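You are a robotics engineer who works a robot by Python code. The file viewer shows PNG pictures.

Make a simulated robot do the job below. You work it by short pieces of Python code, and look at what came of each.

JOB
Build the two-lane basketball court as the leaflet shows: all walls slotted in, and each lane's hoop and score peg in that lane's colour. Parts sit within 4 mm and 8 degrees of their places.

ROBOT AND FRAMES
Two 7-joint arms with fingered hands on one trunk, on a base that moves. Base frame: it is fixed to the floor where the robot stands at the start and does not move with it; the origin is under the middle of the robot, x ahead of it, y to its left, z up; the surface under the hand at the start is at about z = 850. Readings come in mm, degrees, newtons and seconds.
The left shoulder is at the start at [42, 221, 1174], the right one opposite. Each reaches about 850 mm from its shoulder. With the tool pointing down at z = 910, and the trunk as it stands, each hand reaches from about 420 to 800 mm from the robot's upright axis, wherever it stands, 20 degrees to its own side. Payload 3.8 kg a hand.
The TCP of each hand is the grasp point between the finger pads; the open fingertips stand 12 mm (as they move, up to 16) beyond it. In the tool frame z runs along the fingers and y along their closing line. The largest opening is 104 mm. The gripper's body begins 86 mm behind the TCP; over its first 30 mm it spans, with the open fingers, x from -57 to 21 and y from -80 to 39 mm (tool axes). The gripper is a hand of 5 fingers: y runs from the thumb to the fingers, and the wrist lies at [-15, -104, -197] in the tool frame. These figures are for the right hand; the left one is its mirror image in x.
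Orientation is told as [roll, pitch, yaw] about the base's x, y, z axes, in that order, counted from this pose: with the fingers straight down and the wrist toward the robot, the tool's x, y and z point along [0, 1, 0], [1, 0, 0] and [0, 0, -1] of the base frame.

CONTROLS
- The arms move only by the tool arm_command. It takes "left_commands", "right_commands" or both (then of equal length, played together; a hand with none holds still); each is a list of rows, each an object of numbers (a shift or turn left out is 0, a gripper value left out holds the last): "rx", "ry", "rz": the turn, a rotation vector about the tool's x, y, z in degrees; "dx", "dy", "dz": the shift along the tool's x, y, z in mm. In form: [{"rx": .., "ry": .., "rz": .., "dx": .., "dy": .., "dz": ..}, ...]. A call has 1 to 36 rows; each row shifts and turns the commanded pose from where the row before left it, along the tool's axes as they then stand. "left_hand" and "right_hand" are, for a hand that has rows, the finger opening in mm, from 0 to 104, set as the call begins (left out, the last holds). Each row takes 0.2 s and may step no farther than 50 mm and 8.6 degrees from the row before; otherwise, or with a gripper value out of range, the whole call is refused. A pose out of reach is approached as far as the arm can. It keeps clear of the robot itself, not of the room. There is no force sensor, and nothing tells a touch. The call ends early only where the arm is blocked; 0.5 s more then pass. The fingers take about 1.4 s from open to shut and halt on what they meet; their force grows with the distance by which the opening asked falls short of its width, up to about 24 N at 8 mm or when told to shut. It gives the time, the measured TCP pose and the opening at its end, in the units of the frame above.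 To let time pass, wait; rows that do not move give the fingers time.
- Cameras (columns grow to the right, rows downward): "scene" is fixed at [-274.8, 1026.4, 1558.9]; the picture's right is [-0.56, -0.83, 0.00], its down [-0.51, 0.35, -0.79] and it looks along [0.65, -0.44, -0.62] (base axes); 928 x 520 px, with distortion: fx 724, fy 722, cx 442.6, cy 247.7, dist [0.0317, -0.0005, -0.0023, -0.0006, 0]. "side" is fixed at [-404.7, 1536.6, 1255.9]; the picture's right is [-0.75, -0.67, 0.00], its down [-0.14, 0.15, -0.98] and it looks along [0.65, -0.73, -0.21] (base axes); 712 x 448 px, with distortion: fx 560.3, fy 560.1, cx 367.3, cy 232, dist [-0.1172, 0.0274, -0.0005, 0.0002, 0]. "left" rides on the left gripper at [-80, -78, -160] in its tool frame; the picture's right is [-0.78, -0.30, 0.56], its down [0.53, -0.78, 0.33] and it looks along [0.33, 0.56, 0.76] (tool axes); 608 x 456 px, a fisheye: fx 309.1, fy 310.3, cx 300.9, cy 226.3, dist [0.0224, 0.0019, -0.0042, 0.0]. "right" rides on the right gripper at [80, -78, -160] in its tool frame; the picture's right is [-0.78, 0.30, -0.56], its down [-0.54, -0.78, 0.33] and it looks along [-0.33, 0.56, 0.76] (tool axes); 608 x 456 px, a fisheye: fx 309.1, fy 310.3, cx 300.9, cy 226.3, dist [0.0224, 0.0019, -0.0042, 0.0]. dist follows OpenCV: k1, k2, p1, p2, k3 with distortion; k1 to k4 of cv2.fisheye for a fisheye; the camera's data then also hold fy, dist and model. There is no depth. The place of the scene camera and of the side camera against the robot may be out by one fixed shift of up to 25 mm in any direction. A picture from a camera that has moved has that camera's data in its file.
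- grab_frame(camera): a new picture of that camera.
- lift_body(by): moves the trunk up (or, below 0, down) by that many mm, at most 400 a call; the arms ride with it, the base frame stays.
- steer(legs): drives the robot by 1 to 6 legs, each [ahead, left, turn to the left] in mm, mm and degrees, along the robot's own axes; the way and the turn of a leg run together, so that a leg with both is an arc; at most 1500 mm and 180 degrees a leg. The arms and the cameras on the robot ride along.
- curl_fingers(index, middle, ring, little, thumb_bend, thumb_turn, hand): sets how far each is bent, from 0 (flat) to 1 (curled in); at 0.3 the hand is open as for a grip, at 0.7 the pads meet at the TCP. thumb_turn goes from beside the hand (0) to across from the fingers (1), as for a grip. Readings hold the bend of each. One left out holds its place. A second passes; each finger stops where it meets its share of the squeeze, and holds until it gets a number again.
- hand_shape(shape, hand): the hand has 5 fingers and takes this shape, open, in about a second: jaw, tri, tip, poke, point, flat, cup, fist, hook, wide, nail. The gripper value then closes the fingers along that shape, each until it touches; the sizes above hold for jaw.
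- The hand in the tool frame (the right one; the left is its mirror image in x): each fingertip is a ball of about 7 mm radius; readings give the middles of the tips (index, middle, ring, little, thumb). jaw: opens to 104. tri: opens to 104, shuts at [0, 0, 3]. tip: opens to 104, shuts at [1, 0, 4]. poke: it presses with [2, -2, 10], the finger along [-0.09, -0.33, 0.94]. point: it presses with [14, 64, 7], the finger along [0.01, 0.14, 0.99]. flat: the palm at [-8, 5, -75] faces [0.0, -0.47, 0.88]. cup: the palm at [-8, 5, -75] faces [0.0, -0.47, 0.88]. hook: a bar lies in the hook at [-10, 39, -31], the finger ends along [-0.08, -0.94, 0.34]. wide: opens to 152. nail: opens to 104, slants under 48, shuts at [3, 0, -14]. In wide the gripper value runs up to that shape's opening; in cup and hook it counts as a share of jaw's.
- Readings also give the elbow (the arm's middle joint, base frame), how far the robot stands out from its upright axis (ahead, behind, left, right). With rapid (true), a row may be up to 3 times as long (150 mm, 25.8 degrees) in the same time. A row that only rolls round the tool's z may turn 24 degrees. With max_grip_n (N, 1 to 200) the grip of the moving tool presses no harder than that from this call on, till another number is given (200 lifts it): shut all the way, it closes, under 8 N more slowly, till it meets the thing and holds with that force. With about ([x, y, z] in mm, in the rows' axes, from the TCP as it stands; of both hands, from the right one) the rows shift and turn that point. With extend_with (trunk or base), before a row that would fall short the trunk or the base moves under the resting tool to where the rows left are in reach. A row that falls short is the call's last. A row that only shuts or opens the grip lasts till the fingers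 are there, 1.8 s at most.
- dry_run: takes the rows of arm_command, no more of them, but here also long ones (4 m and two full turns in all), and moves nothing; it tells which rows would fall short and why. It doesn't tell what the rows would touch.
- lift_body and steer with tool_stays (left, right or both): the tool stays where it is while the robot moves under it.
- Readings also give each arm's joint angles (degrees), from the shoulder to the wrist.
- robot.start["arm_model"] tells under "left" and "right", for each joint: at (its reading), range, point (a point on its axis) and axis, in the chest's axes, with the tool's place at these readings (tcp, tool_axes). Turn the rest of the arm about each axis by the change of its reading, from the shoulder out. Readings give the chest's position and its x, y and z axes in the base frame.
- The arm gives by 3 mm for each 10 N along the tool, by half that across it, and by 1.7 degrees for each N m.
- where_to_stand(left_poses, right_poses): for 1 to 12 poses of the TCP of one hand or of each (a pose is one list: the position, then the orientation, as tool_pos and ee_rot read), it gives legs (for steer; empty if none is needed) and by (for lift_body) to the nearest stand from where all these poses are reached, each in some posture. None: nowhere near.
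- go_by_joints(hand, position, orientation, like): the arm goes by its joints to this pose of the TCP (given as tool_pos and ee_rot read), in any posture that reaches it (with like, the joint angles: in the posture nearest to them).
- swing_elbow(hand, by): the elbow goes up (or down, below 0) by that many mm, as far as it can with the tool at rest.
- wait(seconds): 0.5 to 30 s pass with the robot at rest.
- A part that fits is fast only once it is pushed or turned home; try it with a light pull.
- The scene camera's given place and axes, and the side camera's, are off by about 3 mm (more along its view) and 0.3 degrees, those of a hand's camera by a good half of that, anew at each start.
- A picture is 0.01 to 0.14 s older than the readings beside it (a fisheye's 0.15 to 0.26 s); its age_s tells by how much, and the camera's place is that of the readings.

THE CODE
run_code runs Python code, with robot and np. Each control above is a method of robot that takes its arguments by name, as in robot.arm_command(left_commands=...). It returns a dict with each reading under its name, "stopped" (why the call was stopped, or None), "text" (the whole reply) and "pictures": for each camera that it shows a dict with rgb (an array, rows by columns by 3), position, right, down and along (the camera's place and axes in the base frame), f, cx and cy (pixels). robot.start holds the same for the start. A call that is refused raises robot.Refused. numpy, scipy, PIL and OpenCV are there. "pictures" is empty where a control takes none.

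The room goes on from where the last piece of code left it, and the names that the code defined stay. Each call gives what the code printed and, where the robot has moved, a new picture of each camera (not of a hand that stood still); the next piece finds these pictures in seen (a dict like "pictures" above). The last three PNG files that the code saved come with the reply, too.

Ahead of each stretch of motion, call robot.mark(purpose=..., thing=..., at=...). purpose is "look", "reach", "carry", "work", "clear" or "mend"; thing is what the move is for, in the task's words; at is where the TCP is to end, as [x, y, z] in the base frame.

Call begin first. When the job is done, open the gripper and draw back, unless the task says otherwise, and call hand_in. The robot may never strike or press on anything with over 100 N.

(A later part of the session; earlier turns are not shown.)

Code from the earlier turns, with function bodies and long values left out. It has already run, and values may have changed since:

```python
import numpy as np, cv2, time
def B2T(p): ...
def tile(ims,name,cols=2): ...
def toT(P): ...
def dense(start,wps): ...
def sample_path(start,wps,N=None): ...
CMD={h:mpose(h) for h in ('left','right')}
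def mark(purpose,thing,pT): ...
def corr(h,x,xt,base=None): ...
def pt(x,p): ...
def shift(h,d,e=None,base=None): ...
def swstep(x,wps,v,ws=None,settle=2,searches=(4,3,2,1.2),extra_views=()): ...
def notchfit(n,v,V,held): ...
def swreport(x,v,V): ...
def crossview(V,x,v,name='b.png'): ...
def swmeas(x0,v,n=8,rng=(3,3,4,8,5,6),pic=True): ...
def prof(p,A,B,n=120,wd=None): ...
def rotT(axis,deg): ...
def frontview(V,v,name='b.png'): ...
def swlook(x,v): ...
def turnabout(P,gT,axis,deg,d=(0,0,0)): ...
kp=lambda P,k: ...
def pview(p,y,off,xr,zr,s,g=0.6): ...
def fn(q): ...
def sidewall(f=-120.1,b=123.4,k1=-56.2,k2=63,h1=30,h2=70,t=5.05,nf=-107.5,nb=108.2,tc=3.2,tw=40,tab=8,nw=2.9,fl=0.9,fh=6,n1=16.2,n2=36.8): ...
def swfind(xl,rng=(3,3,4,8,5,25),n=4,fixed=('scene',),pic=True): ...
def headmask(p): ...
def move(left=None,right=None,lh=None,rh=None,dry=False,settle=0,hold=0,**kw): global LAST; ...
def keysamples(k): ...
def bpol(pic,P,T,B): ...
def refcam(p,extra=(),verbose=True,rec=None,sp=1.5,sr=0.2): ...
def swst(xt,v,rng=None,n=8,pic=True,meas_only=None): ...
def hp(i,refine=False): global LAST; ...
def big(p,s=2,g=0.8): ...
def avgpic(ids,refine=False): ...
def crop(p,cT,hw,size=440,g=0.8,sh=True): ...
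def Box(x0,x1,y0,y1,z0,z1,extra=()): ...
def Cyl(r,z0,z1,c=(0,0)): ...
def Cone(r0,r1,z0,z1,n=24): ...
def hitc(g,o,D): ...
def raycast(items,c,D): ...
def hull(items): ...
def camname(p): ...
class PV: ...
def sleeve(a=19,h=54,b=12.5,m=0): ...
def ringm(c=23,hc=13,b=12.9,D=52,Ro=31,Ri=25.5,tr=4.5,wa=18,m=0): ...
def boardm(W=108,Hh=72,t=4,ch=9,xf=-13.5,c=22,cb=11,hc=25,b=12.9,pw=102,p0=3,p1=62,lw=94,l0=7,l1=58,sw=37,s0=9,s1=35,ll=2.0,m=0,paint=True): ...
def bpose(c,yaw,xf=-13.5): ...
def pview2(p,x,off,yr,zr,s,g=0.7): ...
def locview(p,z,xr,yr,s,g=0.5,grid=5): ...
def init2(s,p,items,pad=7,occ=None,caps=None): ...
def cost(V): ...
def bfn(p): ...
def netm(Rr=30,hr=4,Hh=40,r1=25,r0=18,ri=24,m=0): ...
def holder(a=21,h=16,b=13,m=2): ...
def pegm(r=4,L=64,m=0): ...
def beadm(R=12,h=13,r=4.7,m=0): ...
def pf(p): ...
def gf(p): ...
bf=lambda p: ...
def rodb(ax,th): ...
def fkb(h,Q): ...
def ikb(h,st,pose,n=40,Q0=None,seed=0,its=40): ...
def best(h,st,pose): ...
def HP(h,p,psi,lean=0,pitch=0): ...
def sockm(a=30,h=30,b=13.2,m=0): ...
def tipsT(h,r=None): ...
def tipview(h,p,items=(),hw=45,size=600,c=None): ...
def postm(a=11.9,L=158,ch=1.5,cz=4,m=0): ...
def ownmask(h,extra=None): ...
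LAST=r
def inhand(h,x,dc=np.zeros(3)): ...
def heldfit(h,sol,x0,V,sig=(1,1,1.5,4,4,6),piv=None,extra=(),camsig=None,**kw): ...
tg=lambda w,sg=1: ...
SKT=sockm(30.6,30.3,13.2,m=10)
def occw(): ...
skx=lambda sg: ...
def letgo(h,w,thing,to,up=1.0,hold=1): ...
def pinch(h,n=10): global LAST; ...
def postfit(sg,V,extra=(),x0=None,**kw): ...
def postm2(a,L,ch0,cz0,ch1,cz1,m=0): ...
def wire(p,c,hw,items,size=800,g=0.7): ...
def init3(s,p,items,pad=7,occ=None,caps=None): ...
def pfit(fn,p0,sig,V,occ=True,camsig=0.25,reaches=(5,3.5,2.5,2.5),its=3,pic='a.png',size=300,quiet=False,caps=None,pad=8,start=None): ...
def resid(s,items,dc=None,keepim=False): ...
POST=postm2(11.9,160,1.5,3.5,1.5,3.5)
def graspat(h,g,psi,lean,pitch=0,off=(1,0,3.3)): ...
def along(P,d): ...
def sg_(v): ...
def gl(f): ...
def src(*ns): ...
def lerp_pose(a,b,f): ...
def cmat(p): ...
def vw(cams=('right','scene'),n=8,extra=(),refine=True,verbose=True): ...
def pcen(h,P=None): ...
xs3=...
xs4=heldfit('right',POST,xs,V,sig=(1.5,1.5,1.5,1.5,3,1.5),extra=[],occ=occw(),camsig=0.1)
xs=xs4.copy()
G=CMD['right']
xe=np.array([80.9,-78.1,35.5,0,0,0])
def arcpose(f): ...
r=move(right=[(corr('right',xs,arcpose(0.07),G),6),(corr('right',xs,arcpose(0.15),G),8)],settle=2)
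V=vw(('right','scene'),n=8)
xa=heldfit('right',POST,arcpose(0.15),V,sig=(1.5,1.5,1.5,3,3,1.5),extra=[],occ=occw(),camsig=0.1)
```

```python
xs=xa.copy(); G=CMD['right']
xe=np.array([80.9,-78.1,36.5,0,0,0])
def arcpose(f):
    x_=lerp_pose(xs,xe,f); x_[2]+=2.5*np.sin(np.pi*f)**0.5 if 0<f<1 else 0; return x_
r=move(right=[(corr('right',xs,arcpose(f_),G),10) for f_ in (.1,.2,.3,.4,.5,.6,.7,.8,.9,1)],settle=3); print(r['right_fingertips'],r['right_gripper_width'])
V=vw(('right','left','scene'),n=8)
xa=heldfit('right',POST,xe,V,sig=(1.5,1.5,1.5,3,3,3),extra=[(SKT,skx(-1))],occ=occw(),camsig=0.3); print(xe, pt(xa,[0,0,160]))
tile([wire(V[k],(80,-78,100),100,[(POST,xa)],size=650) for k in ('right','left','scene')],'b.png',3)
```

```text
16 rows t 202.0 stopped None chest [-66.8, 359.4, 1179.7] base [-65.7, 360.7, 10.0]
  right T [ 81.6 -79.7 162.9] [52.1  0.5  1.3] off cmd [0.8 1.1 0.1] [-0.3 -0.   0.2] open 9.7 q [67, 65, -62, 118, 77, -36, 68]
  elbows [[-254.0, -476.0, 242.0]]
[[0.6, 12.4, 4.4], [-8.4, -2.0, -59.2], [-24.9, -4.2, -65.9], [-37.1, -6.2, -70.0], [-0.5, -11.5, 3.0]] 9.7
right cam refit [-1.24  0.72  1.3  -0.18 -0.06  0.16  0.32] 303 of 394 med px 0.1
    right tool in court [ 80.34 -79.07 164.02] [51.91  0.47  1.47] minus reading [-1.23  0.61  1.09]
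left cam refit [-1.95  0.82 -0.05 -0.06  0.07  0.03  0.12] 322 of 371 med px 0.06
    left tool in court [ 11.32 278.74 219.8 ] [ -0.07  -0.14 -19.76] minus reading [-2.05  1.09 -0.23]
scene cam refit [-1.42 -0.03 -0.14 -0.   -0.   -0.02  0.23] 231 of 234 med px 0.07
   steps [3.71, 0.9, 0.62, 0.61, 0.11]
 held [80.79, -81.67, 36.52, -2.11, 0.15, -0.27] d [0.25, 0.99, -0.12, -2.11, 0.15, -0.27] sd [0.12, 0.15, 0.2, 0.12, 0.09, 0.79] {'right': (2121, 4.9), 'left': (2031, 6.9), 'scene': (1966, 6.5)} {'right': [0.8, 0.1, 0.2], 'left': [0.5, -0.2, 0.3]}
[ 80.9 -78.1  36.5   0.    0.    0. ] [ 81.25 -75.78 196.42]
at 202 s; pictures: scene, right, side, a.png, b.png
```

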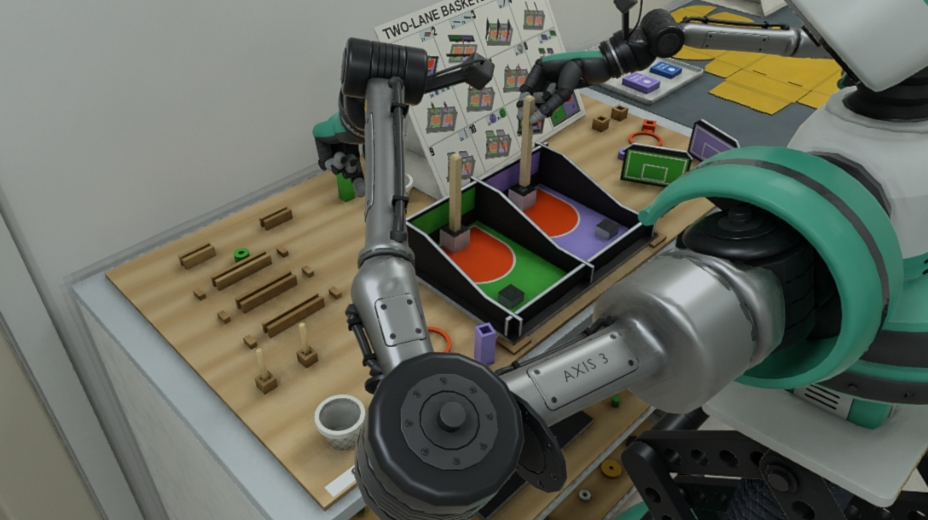

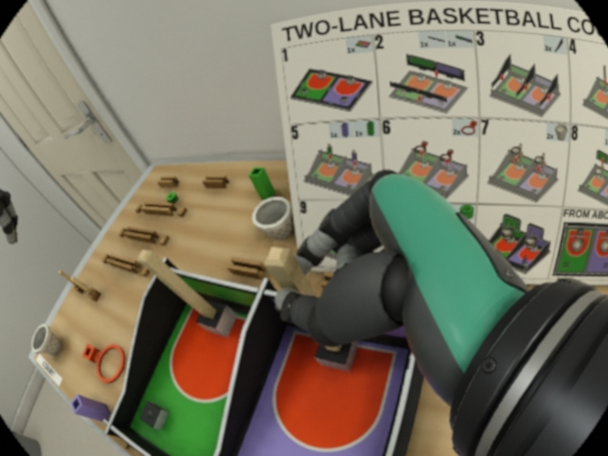

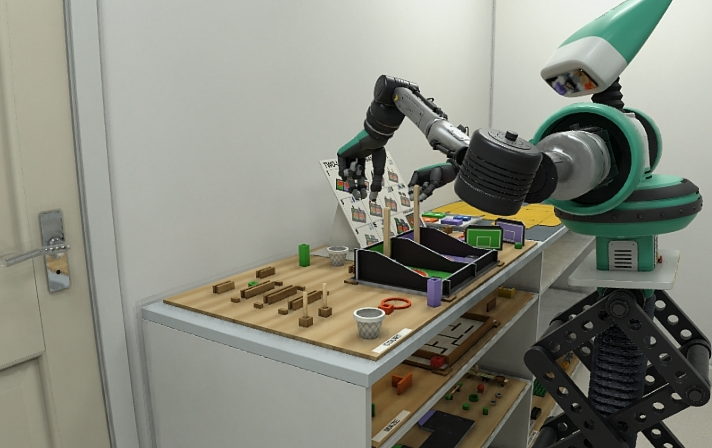

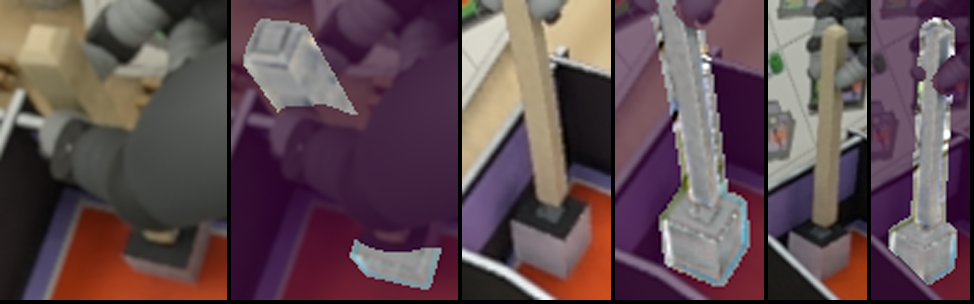

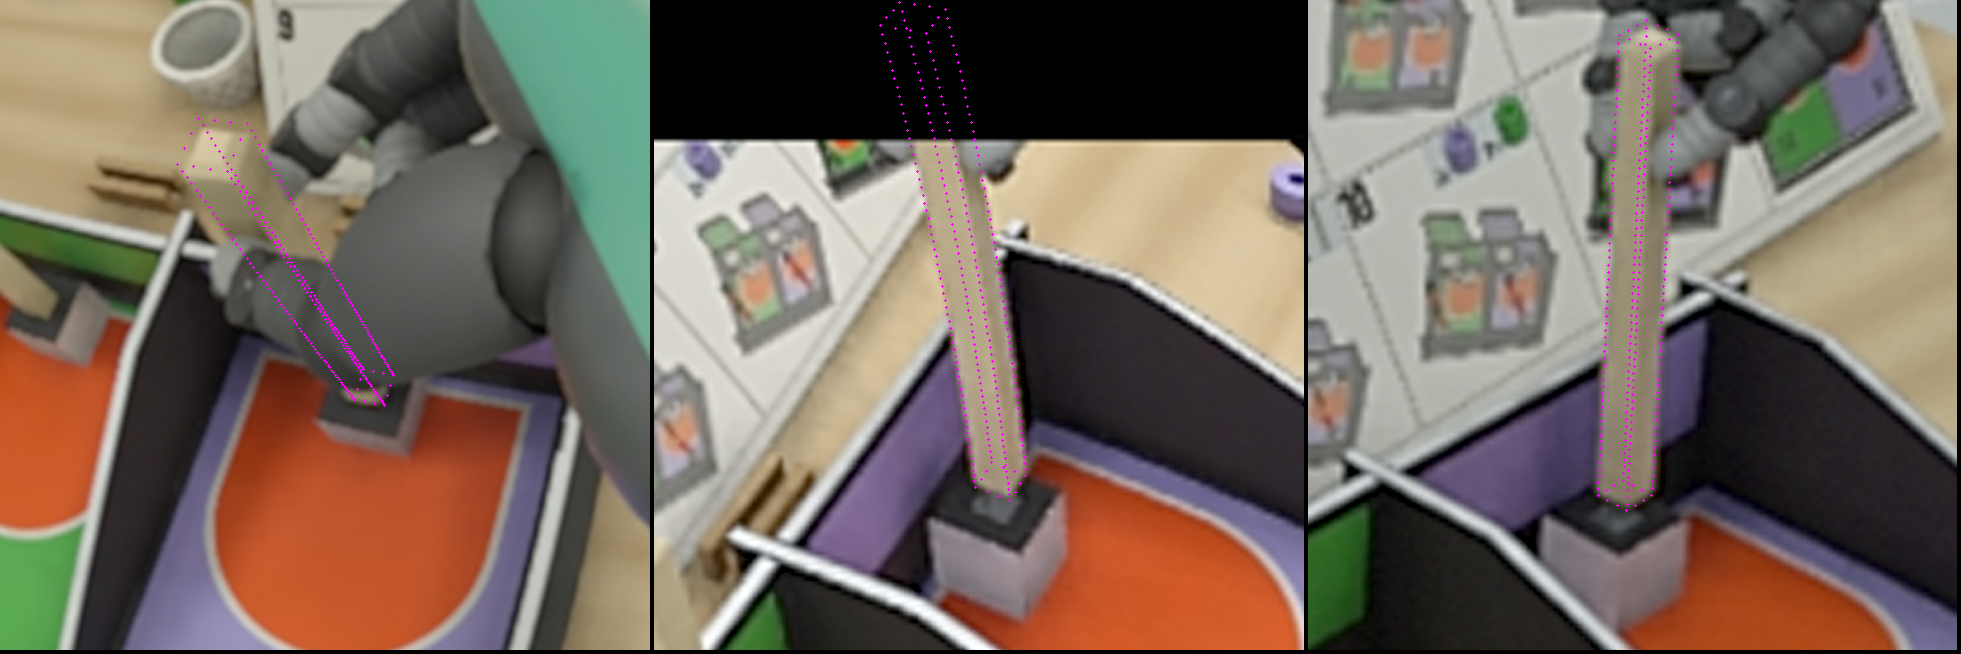

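```python
xt=np.array([81.2,-78.1,32.0,0,0,0])
r=move(right=[(corr('right',xa,xt),3)],settle=3); print(r['right_fingertips'],r['right_gripper_width'])
V=vw(('right','left','scene'),n=8)
xa=heldfit('right',POST,xt,V,sig=(1.5,1.5,1.5,2,2,2),extra=[(SKT,skx(-1))],occ=occw(),camsig=0.4); print(pt(xa,[0,0,160]))
tile([wire(V[k],(80,-78,35),35,[(POST,xa),(SKT,skx(-1))],size=650) for k in ('right','left','scene')]+[crop(V[k],(80,-78,35),35,size=650,g=0.55) for k in ('right','left','scene')],'b.png',3)
```

```text
5 rows t 203.1 stopped None chest [-66.8, 359.4, 1179.7] base [-65.7, 360.7, 10.0]
  right T [ 80.1 -80.9 157.6] [54.3  0.2  1.3] off cmd [-0.7  1.  -0.6] [-0.2 -0.1 -0.1] open 9.7 q [65, 66, -62, 117, 79, -32, 66]
  elbows [[-260.0, -477.0, 242.0]]
[[0.6, 12.4, 4.4], [-8.4, -2.0, -59.2], [-24.9, -4.2, -65.9], [-37.1, -6.2, -70.0], [-0.5, -11.5, 3.0]] 9.7
right cam refit [-0.98  1.97  1.11 -0.21 -0.1   0.14  0.33] 282 of 385 med px 0.11
    right tool in court [ 79.49 -79.17 158.5 ] [54.08  0.14  1.45] minus reading [-0.66  1.68  0.88]
left cam refit [-2.03  0.71 -0.06 -0.06  0.07  0.04  0.12] 322 of 371 med px 0.06
    left tool in court [ 11.25 278.74 219.69] [ -0.07  -0.14 -19.76] minus reading [-2.13  0.98 -0.24]
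scene cam refit [-1.43 -0.01 -0.13 -0.01 -0.   -0.02  0.23] 231 of 234 med px 0.07
   steps [1.33, 1.02, 0.76, 0.54, 0.18]
 held [80.34, -77.43, 31.66, 0.02, -0.06, -0.29] d [-0.99, 0.64, -0.34, 0.02, -0.06, -0.29] sd [0.12, 0.16, 0.23, 0.13, 0.09, 0.63] {'right': (2085, 5.4), 'left': (2005, 6.6), 'scene': (1950, 6.7)} {'right': [0.9, 0.3, 0.2], 'left': [0.6, -0.2, 0.3]}
[ 80.17 -77.48 191.66]
at 203 s; pictures: scene, right, side, a.png, b.png
```

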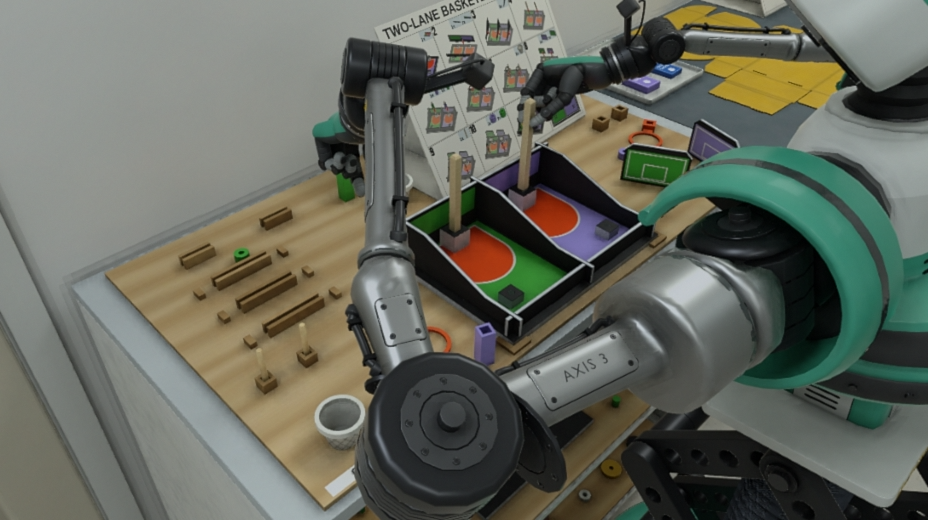

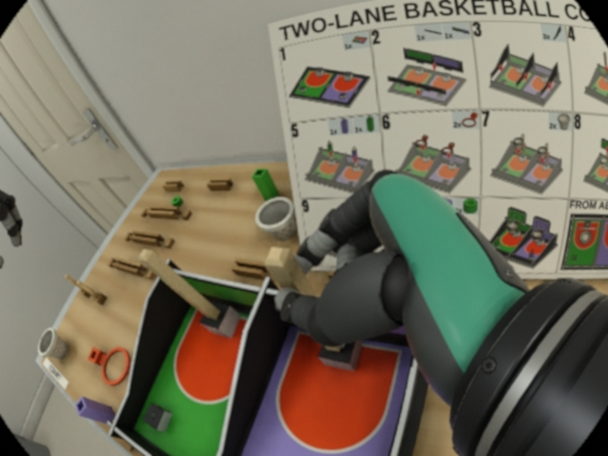

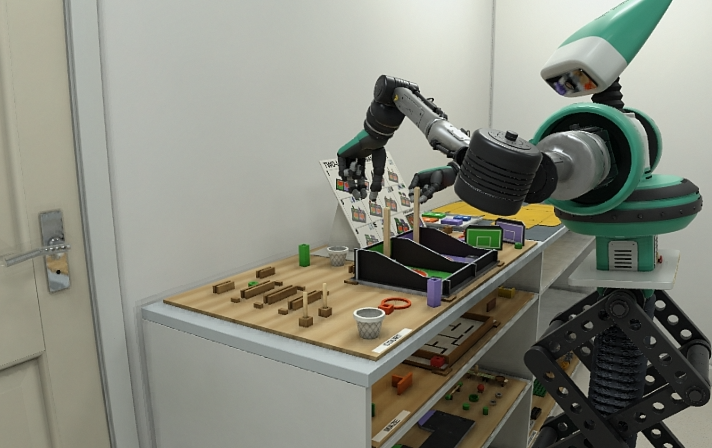

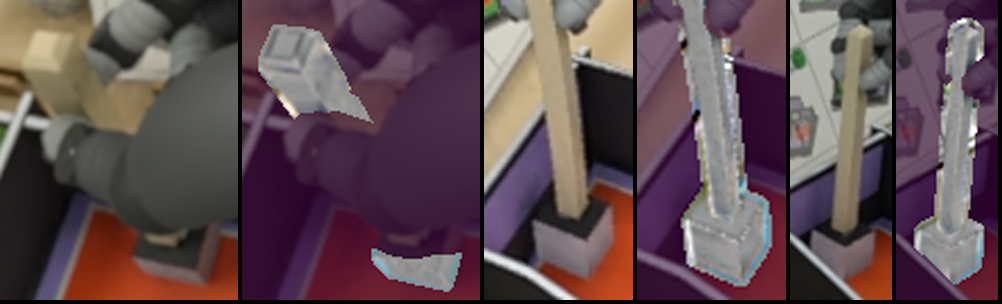

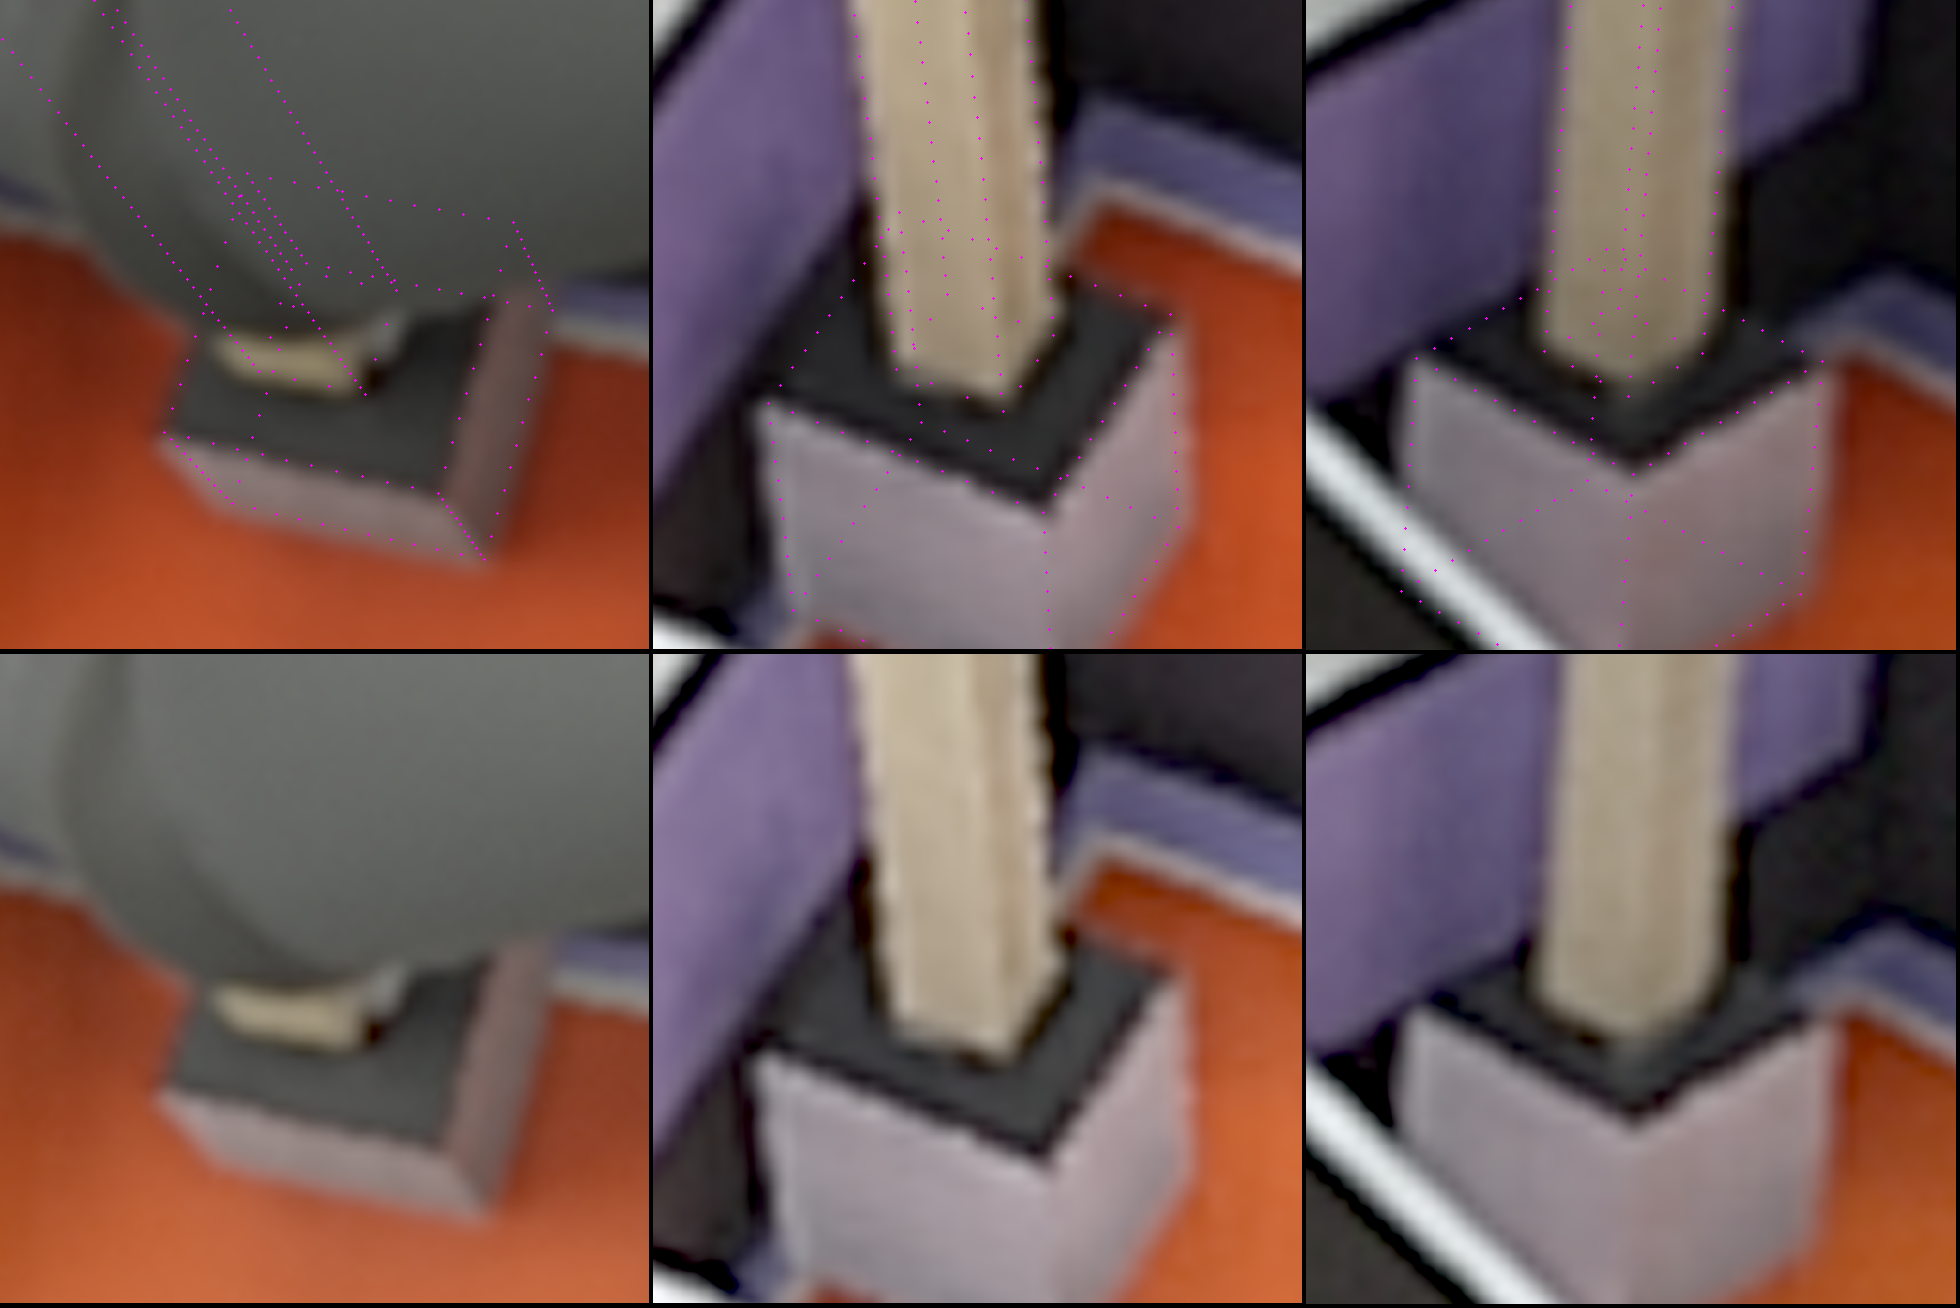

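```python
r=move(right=[(shift('right',[0.5,-0.6,-1.5]),2),(shift('right',[0.5,-0.6,-8]),3)],settle=2); print(r['right_fingertips'],r['right_gripper_width'])
V=vw(('right','left','scene'),n=8)
xa=heldfit('right',POST,[80.9,-78.1,24,0,0,0],V,sig=(1.5,1.5,3,2,2,2),extra=[(SKT,skx(-1))],occ=occw(),camsig=0.4); print(pt(xa,[0,0,160]))
tile([wire(V[k],(80,-78,100),100,[(POST,xa)],size=650) for k in ('right','left','scene')],'b.png',3)
```

```text
7 rows t 204.6 stopped None chest [-66.8, 359.4, 1179.7] base [-65.7, 360.7, 10.0]
  right T [ 80.5 -81.7 150.2] [54.3  0.2  1.3] off cmd [-0.8  0.8 -0. ] [-0.2 -0.1 -0.1] open 9.7 q [64, 66, -62, 117, 78, -31, 66]
  elbows [[-260.0, -475.0, 237.0]]
[[0.6, 12.4, 4.4], [-8.4, -2.0, -59.2], [-24.9, -4.2, -65.9], [-37.1, -6.2, -70.0], [-0.5, -11.5, 3.0]] 9.7
right cam refit [-0.7   0.58  1.61 -0.17 -0.03  0.05  0.31] 277 of 381 med px 0.1
    right tool in court [ 79.85 -81.45 151.6 ] [54.13  0.2   1.35] minus reading [-0.65  0.28  1.37]
left cam refit [-2.03  0.66 -0.03 -0.06  0.07  0.04  0.12] 323 of 371 med px 0.06
    left tool in court [ 11.15 278.71 219.73] [ -0.07  -0.14 -19.76] minus reading [-2.13  0.94 -0.2 ]
scene cam refit [-1.41 -0.05 -0.15 -0.   -0.   -0.02  0.23] 231 of 234 med px 0.06
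   steps [0.69, 1.03, 1.53, 1.08, 1.54, 1.21, 0.09]
 held [81.22, -78.23, 23.54, -0.18, -0.51, -0.44] d [-0.79, 0.27, -0.47, -0.18, -0.51, -0.44] sd [0.13, 0.19, 0.22, 0.21, 0.16, 0.7] {'right': (2012, 5.4), 'left': (2004, 7.1), 'scene': (1874, 6.5)} {'right': [0.9, 0.2, 0.1], 'left': [0.6, -0.2, 0.2], 'scene': [0.5, 0.1, 0.1]}
[ 79.79 -77.72 183.53]
at 205 s; pictures: scene, right, side, a.png, b.png
```

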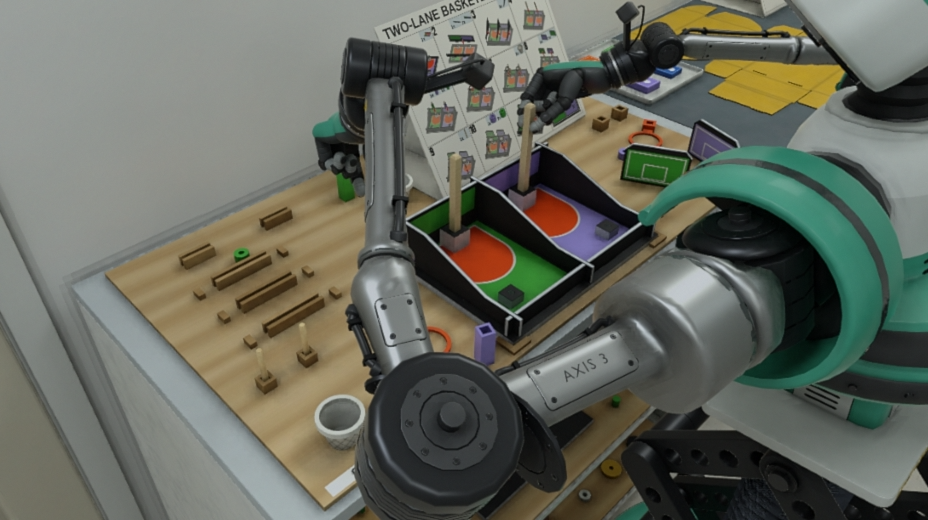

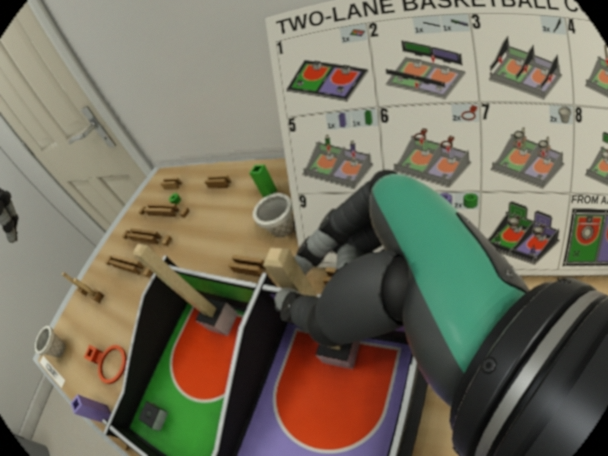

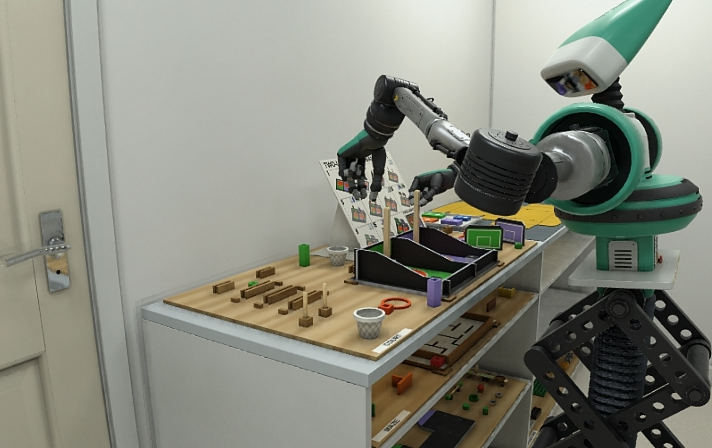

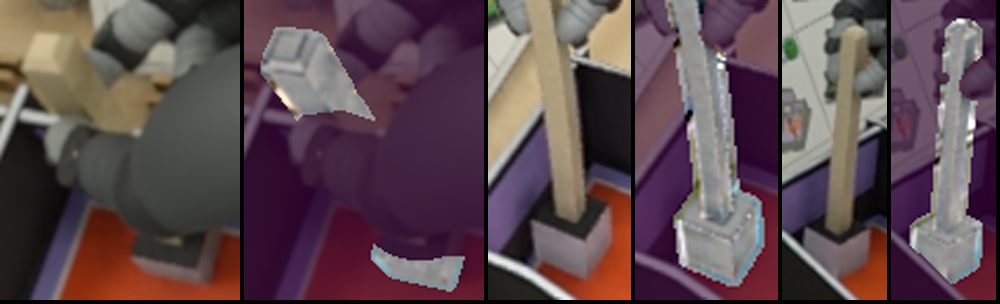

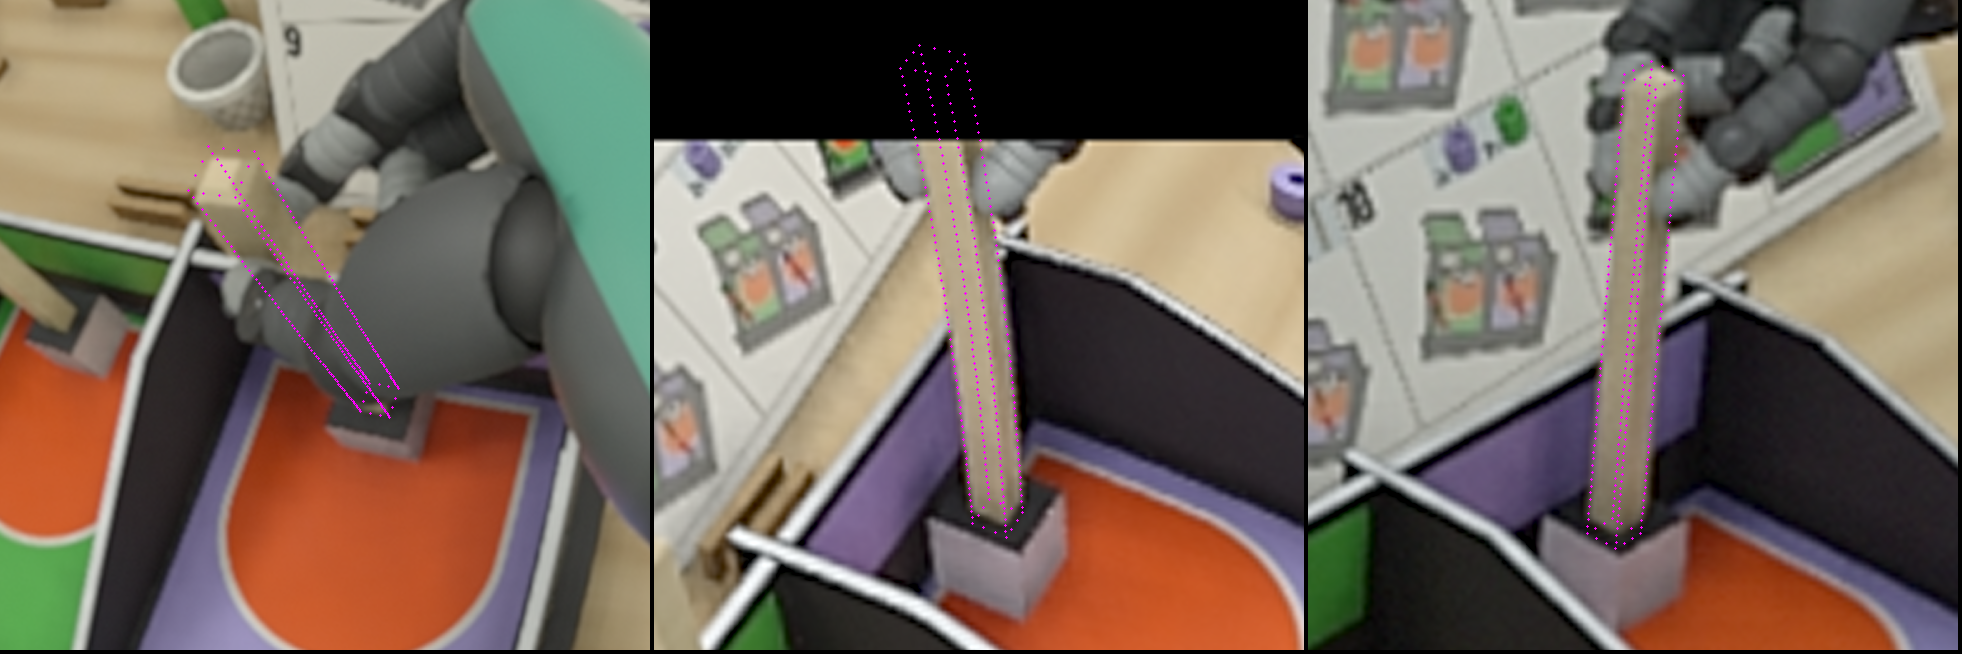

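```python
mark('work','second post',toT(shift('right',[0.8,-0.2,-25]))[0])
r=move(right=[(shift('right',[0.8,-0.2,-10]),5),(shift('right',[0.8,-0.2,-25]),5)],settle=2); print(r['right_fingertips'],r['right_gripper_width'])
V=vw(('right','left','scene'),n=8)
POSTR=postfit(-1,V)
tile([wire(V[k],(80,-78,90),100,[(POST,POSTR)],size=650) for k in ('right','left','scene')],'b.png',3)
```

```text
9 rows t 206.5 stopped None chest [-67.6, 359.5, 1178.6] base [-65.7, 360.7, 10.0]
  right T [ 83.2 -81.  125.3] [54.3  0.   1.4] off cmd [1.1 1.7 0.1] [-0.2 -0.3 -0. ] open 10.7 q [64, 65, -66, 116, 77, -28, 65]
  elbows [[-262.0, -475.0, 235.0]]
[[0.5, 10.6, 3.6], [-8.4, -2.0, -59.2], [-25.2, -3.4, -65.0], [-37.1, -6.2, -70.0], [0.5, -12.3, 3.1]] 10.7
right cam refit [-1.2   1.24  1.72 -0.3  -0.03  0.12  0.3 ] 269 of 371 med px 0.1
    right tool in court [ 81.98 -80.23 126.58] [54.    0.03  1.52] minus reading [-1.19  0.75  1.25]
left cam refit [-2.    0.79  0.06 -0.06  0.07  0.04  0.12] 321 of 371 med px 0.06
    left tool in court [ 10.96 278.77 219.9 ] [ -0.07  -0.14 -19.75] minus reading [-2.11  1.06 -0.13]
scene cam refit [-1.48  0.04 -0.08 -0.01 -0.   -0.02  0.23] 231 of 234 med px 0.06
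   steps [0.82, 0.44, 0.22]
 post [81.04, -78.16, -0.2, 0.07, 0.37, -1.1] top [82.08, -78.37, 159.79] sd [0.22, 0.28, 0.21, 0.12, 0.1, 0.77] {'right': [0.8, -0.1, -0.0], 'left': [0.5, -0.1, 0.2], 'scene': [0.5, 0.2, 0.2]}
at 207 s; pictures: scene, right, side, a.png, b.png
```

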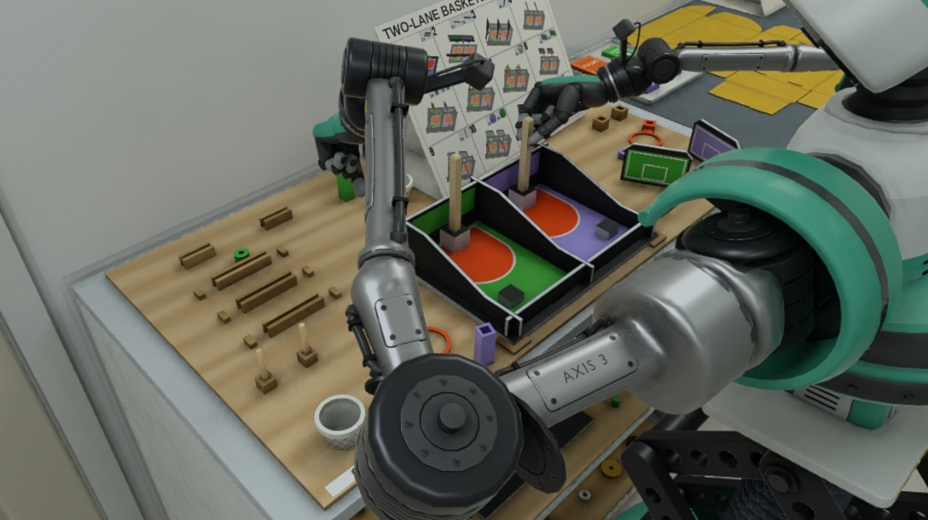

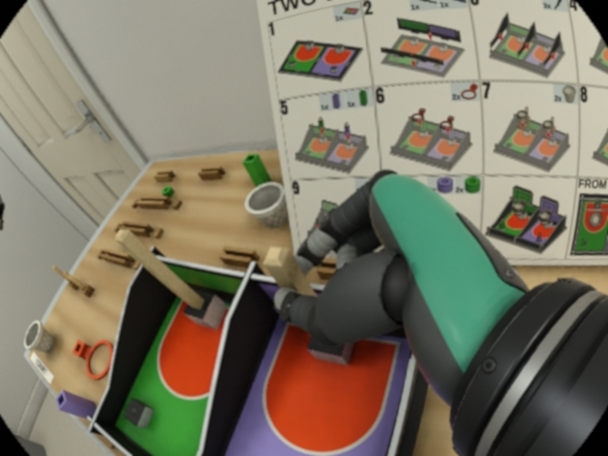

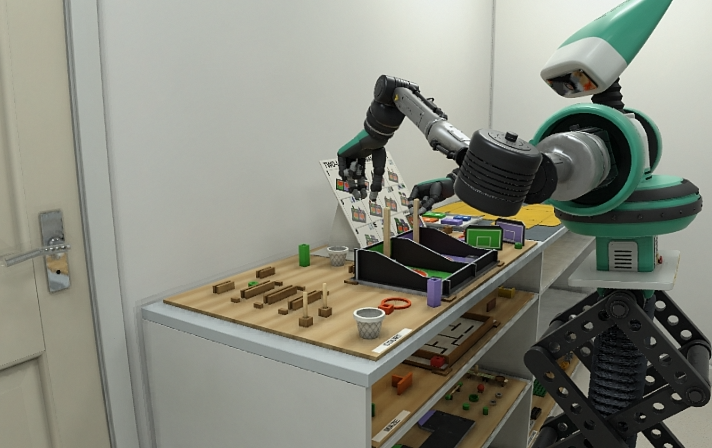

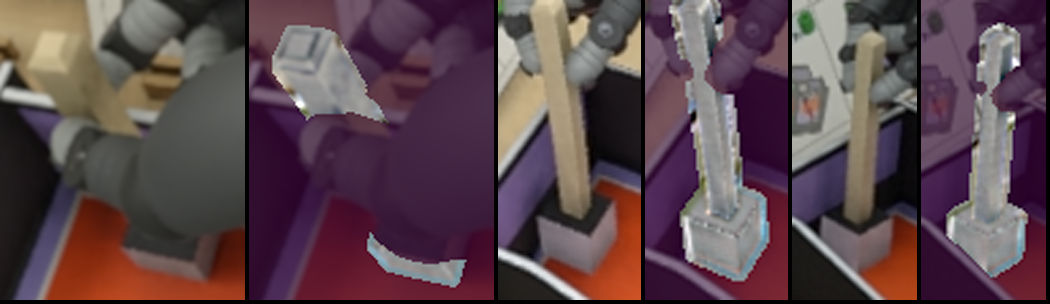

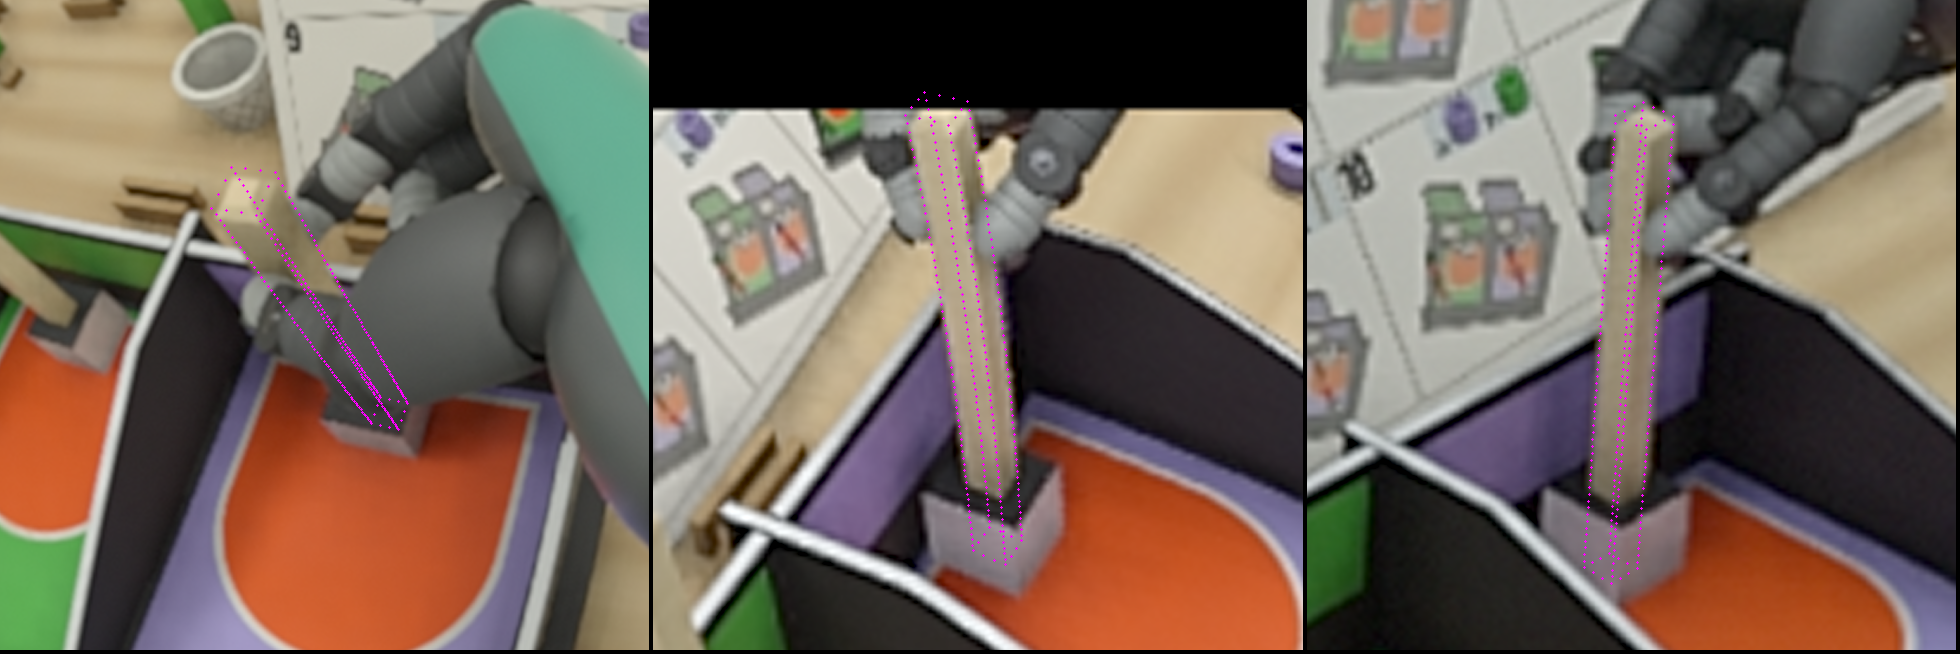

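```python
PK=HP('right',(60,-195,195),0,50)
letgo('right',44,'second post',toT(PK)[0],up=0.5,hold=2)
r=move(right=[(along(CMD['right'],[0,0,-35]),20,True),(PK,35)],settle=1) if False else None
import inspect
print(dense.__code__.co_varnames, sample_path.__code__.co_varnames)
print(LAST['right_fingertips'])
```

```text
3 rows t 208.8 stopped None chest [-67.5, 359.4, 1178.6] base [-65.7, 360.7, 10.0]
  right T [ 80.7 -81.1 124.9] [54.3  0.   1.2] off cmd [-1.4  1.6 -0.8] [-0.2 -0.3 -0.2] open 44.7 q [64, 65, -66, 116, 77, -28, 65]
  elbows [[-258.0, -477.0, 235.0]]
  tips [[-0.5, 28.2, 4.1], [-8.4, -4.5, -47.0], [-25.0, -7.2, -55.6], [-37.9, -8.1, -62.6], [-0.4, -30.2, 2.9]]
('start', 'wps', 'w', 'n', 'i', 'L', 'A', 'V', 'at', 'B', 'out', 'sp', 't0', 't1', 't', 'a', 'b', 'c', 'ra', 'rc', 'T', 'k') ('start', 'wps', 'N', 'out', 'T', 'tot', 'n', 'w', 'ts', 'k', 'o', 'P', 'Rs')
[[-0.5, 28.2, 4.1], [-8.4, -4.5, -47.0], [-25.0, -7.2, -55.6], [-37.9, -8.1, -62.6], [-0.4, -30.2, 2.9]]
at 209 s; pictures: scene, right, side
```

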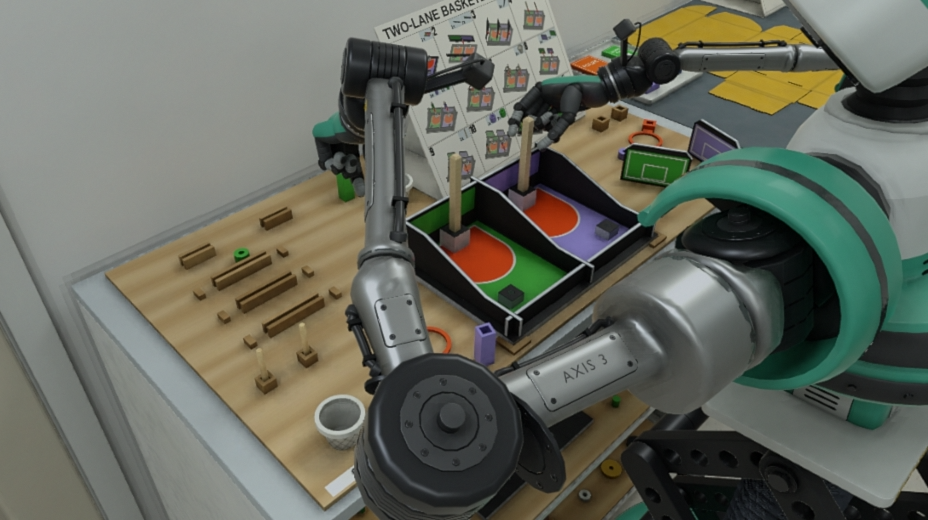

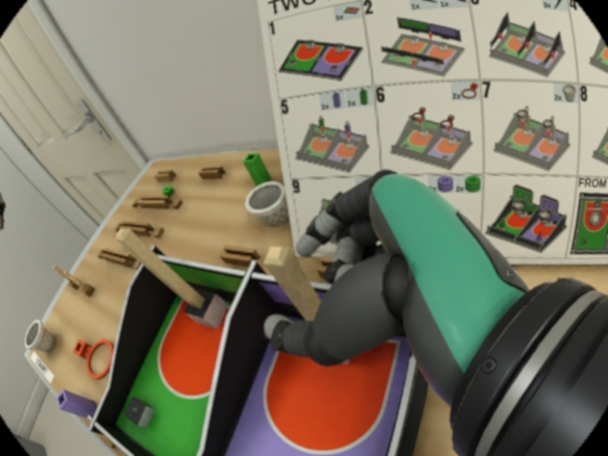

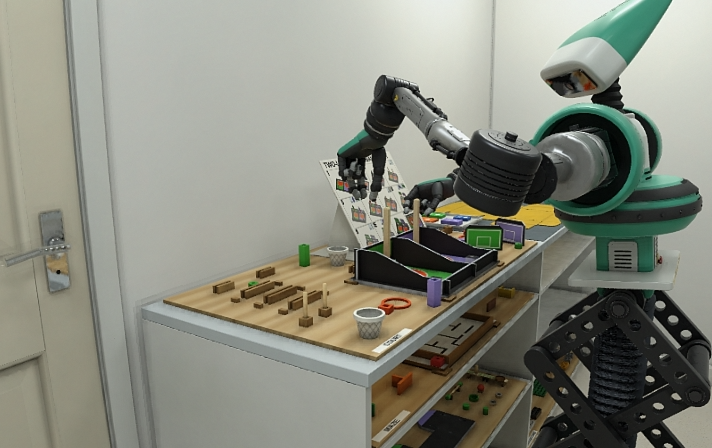

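```python
PK=HP('right',(70,-215,175),20,40)
Wp=[(along(CMD['right'],[0,0,-35]),20,20),(PK,35)]
S_=sample_path(CMD['right'],Wp); print([np.round(B2T(p[0])).tolist() for p in S_])
b_=best('right',(-427,1),PK); print(b_[0],np.round(b_[1]))
r=move(right=Wp,settle=2)
V=vw(('right','left','scene'),n=8)
POSTR=postfit(-1,V); POSTL=postfit(1,V,pic='b.png')
```

```text
[[82.0, -90.0, 131.0], [82.0, -105.0, 141.0], [81.0, -126.0, 150.0], [78.0, -152.0, 157.0], [75.0, -178.0, 165.0], [71.0, -203.0, 172.0], [70.0, -215.0, 175.0]]
41.90974465480015 [ 81.  76. -71. 102. 121. -54.   9.]
9 rows t 211.0 stopped None chest [-67.4, 359.5, 1178.6] base [-65.7, 360.7, 10.0]
  right T [  68.9 -213.6  173.7] [39.8 -0.2 20. ] off cmd [-1.1  1.4 -1.3] [-0.2 -0.2  0. ] open 44.7 q [67, 73, -54, 102, 116, -57, 12]
  elbows [[-288.0, -495.0, 265.0]]
right cam refit [-1.04  1.57  0.06 -0.06 -0.03  0.07  0.48] 292 of 315 med px 0.09
    right tool in court [  68.1  -212.    173.74] [39.73 -0.2  20.07] minus reading [-0.77  1.59  0.01]
left cam refit [-2.01  0.88 -0.05 -0.06  0.07  0.04  0.11] 323 of 371 med px 0.06
    left tool in court [ 11.19 278.94 219.8 ] [ -0.07  -0.14 -19.75] minus reading [-2.09  1.16 -0.23]
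scene cam refit [-1.43 -0.03 -0.13 -0.   -0.   -0.02  0.22] 231 of 234 med px 0.06
   steps [1.4, 1.13, 0.7, 0.23]
 post [80.89, -78.36, 0.07, -0.17, 0.13, 2.51] top [81.24, -77.86, 160.07] sd [0.13, 0.21, 0.2, 0.11, 0.06, 0.64] {'right': [0.9, 0.2, 0.1], 'left': [0.6, -0.1, 0.2], 'scene': [0.4, 0.1, 0.2]}
   steps [1.66, 0.86, 0.19]
 post [80.8, 78.25, -0.35, 0.14, 0.13, 2.79] top [81.19, 77.89, 159.64] sd [0.17, 0.19, 0.25, 0.11, 0.09, 0.76] {'right': [0.6, -0.1, 0.1], 'left': [0.5, -0.4, 0.1]}
at 211 s; pictures: scene, right, side, a.png, b.png
```

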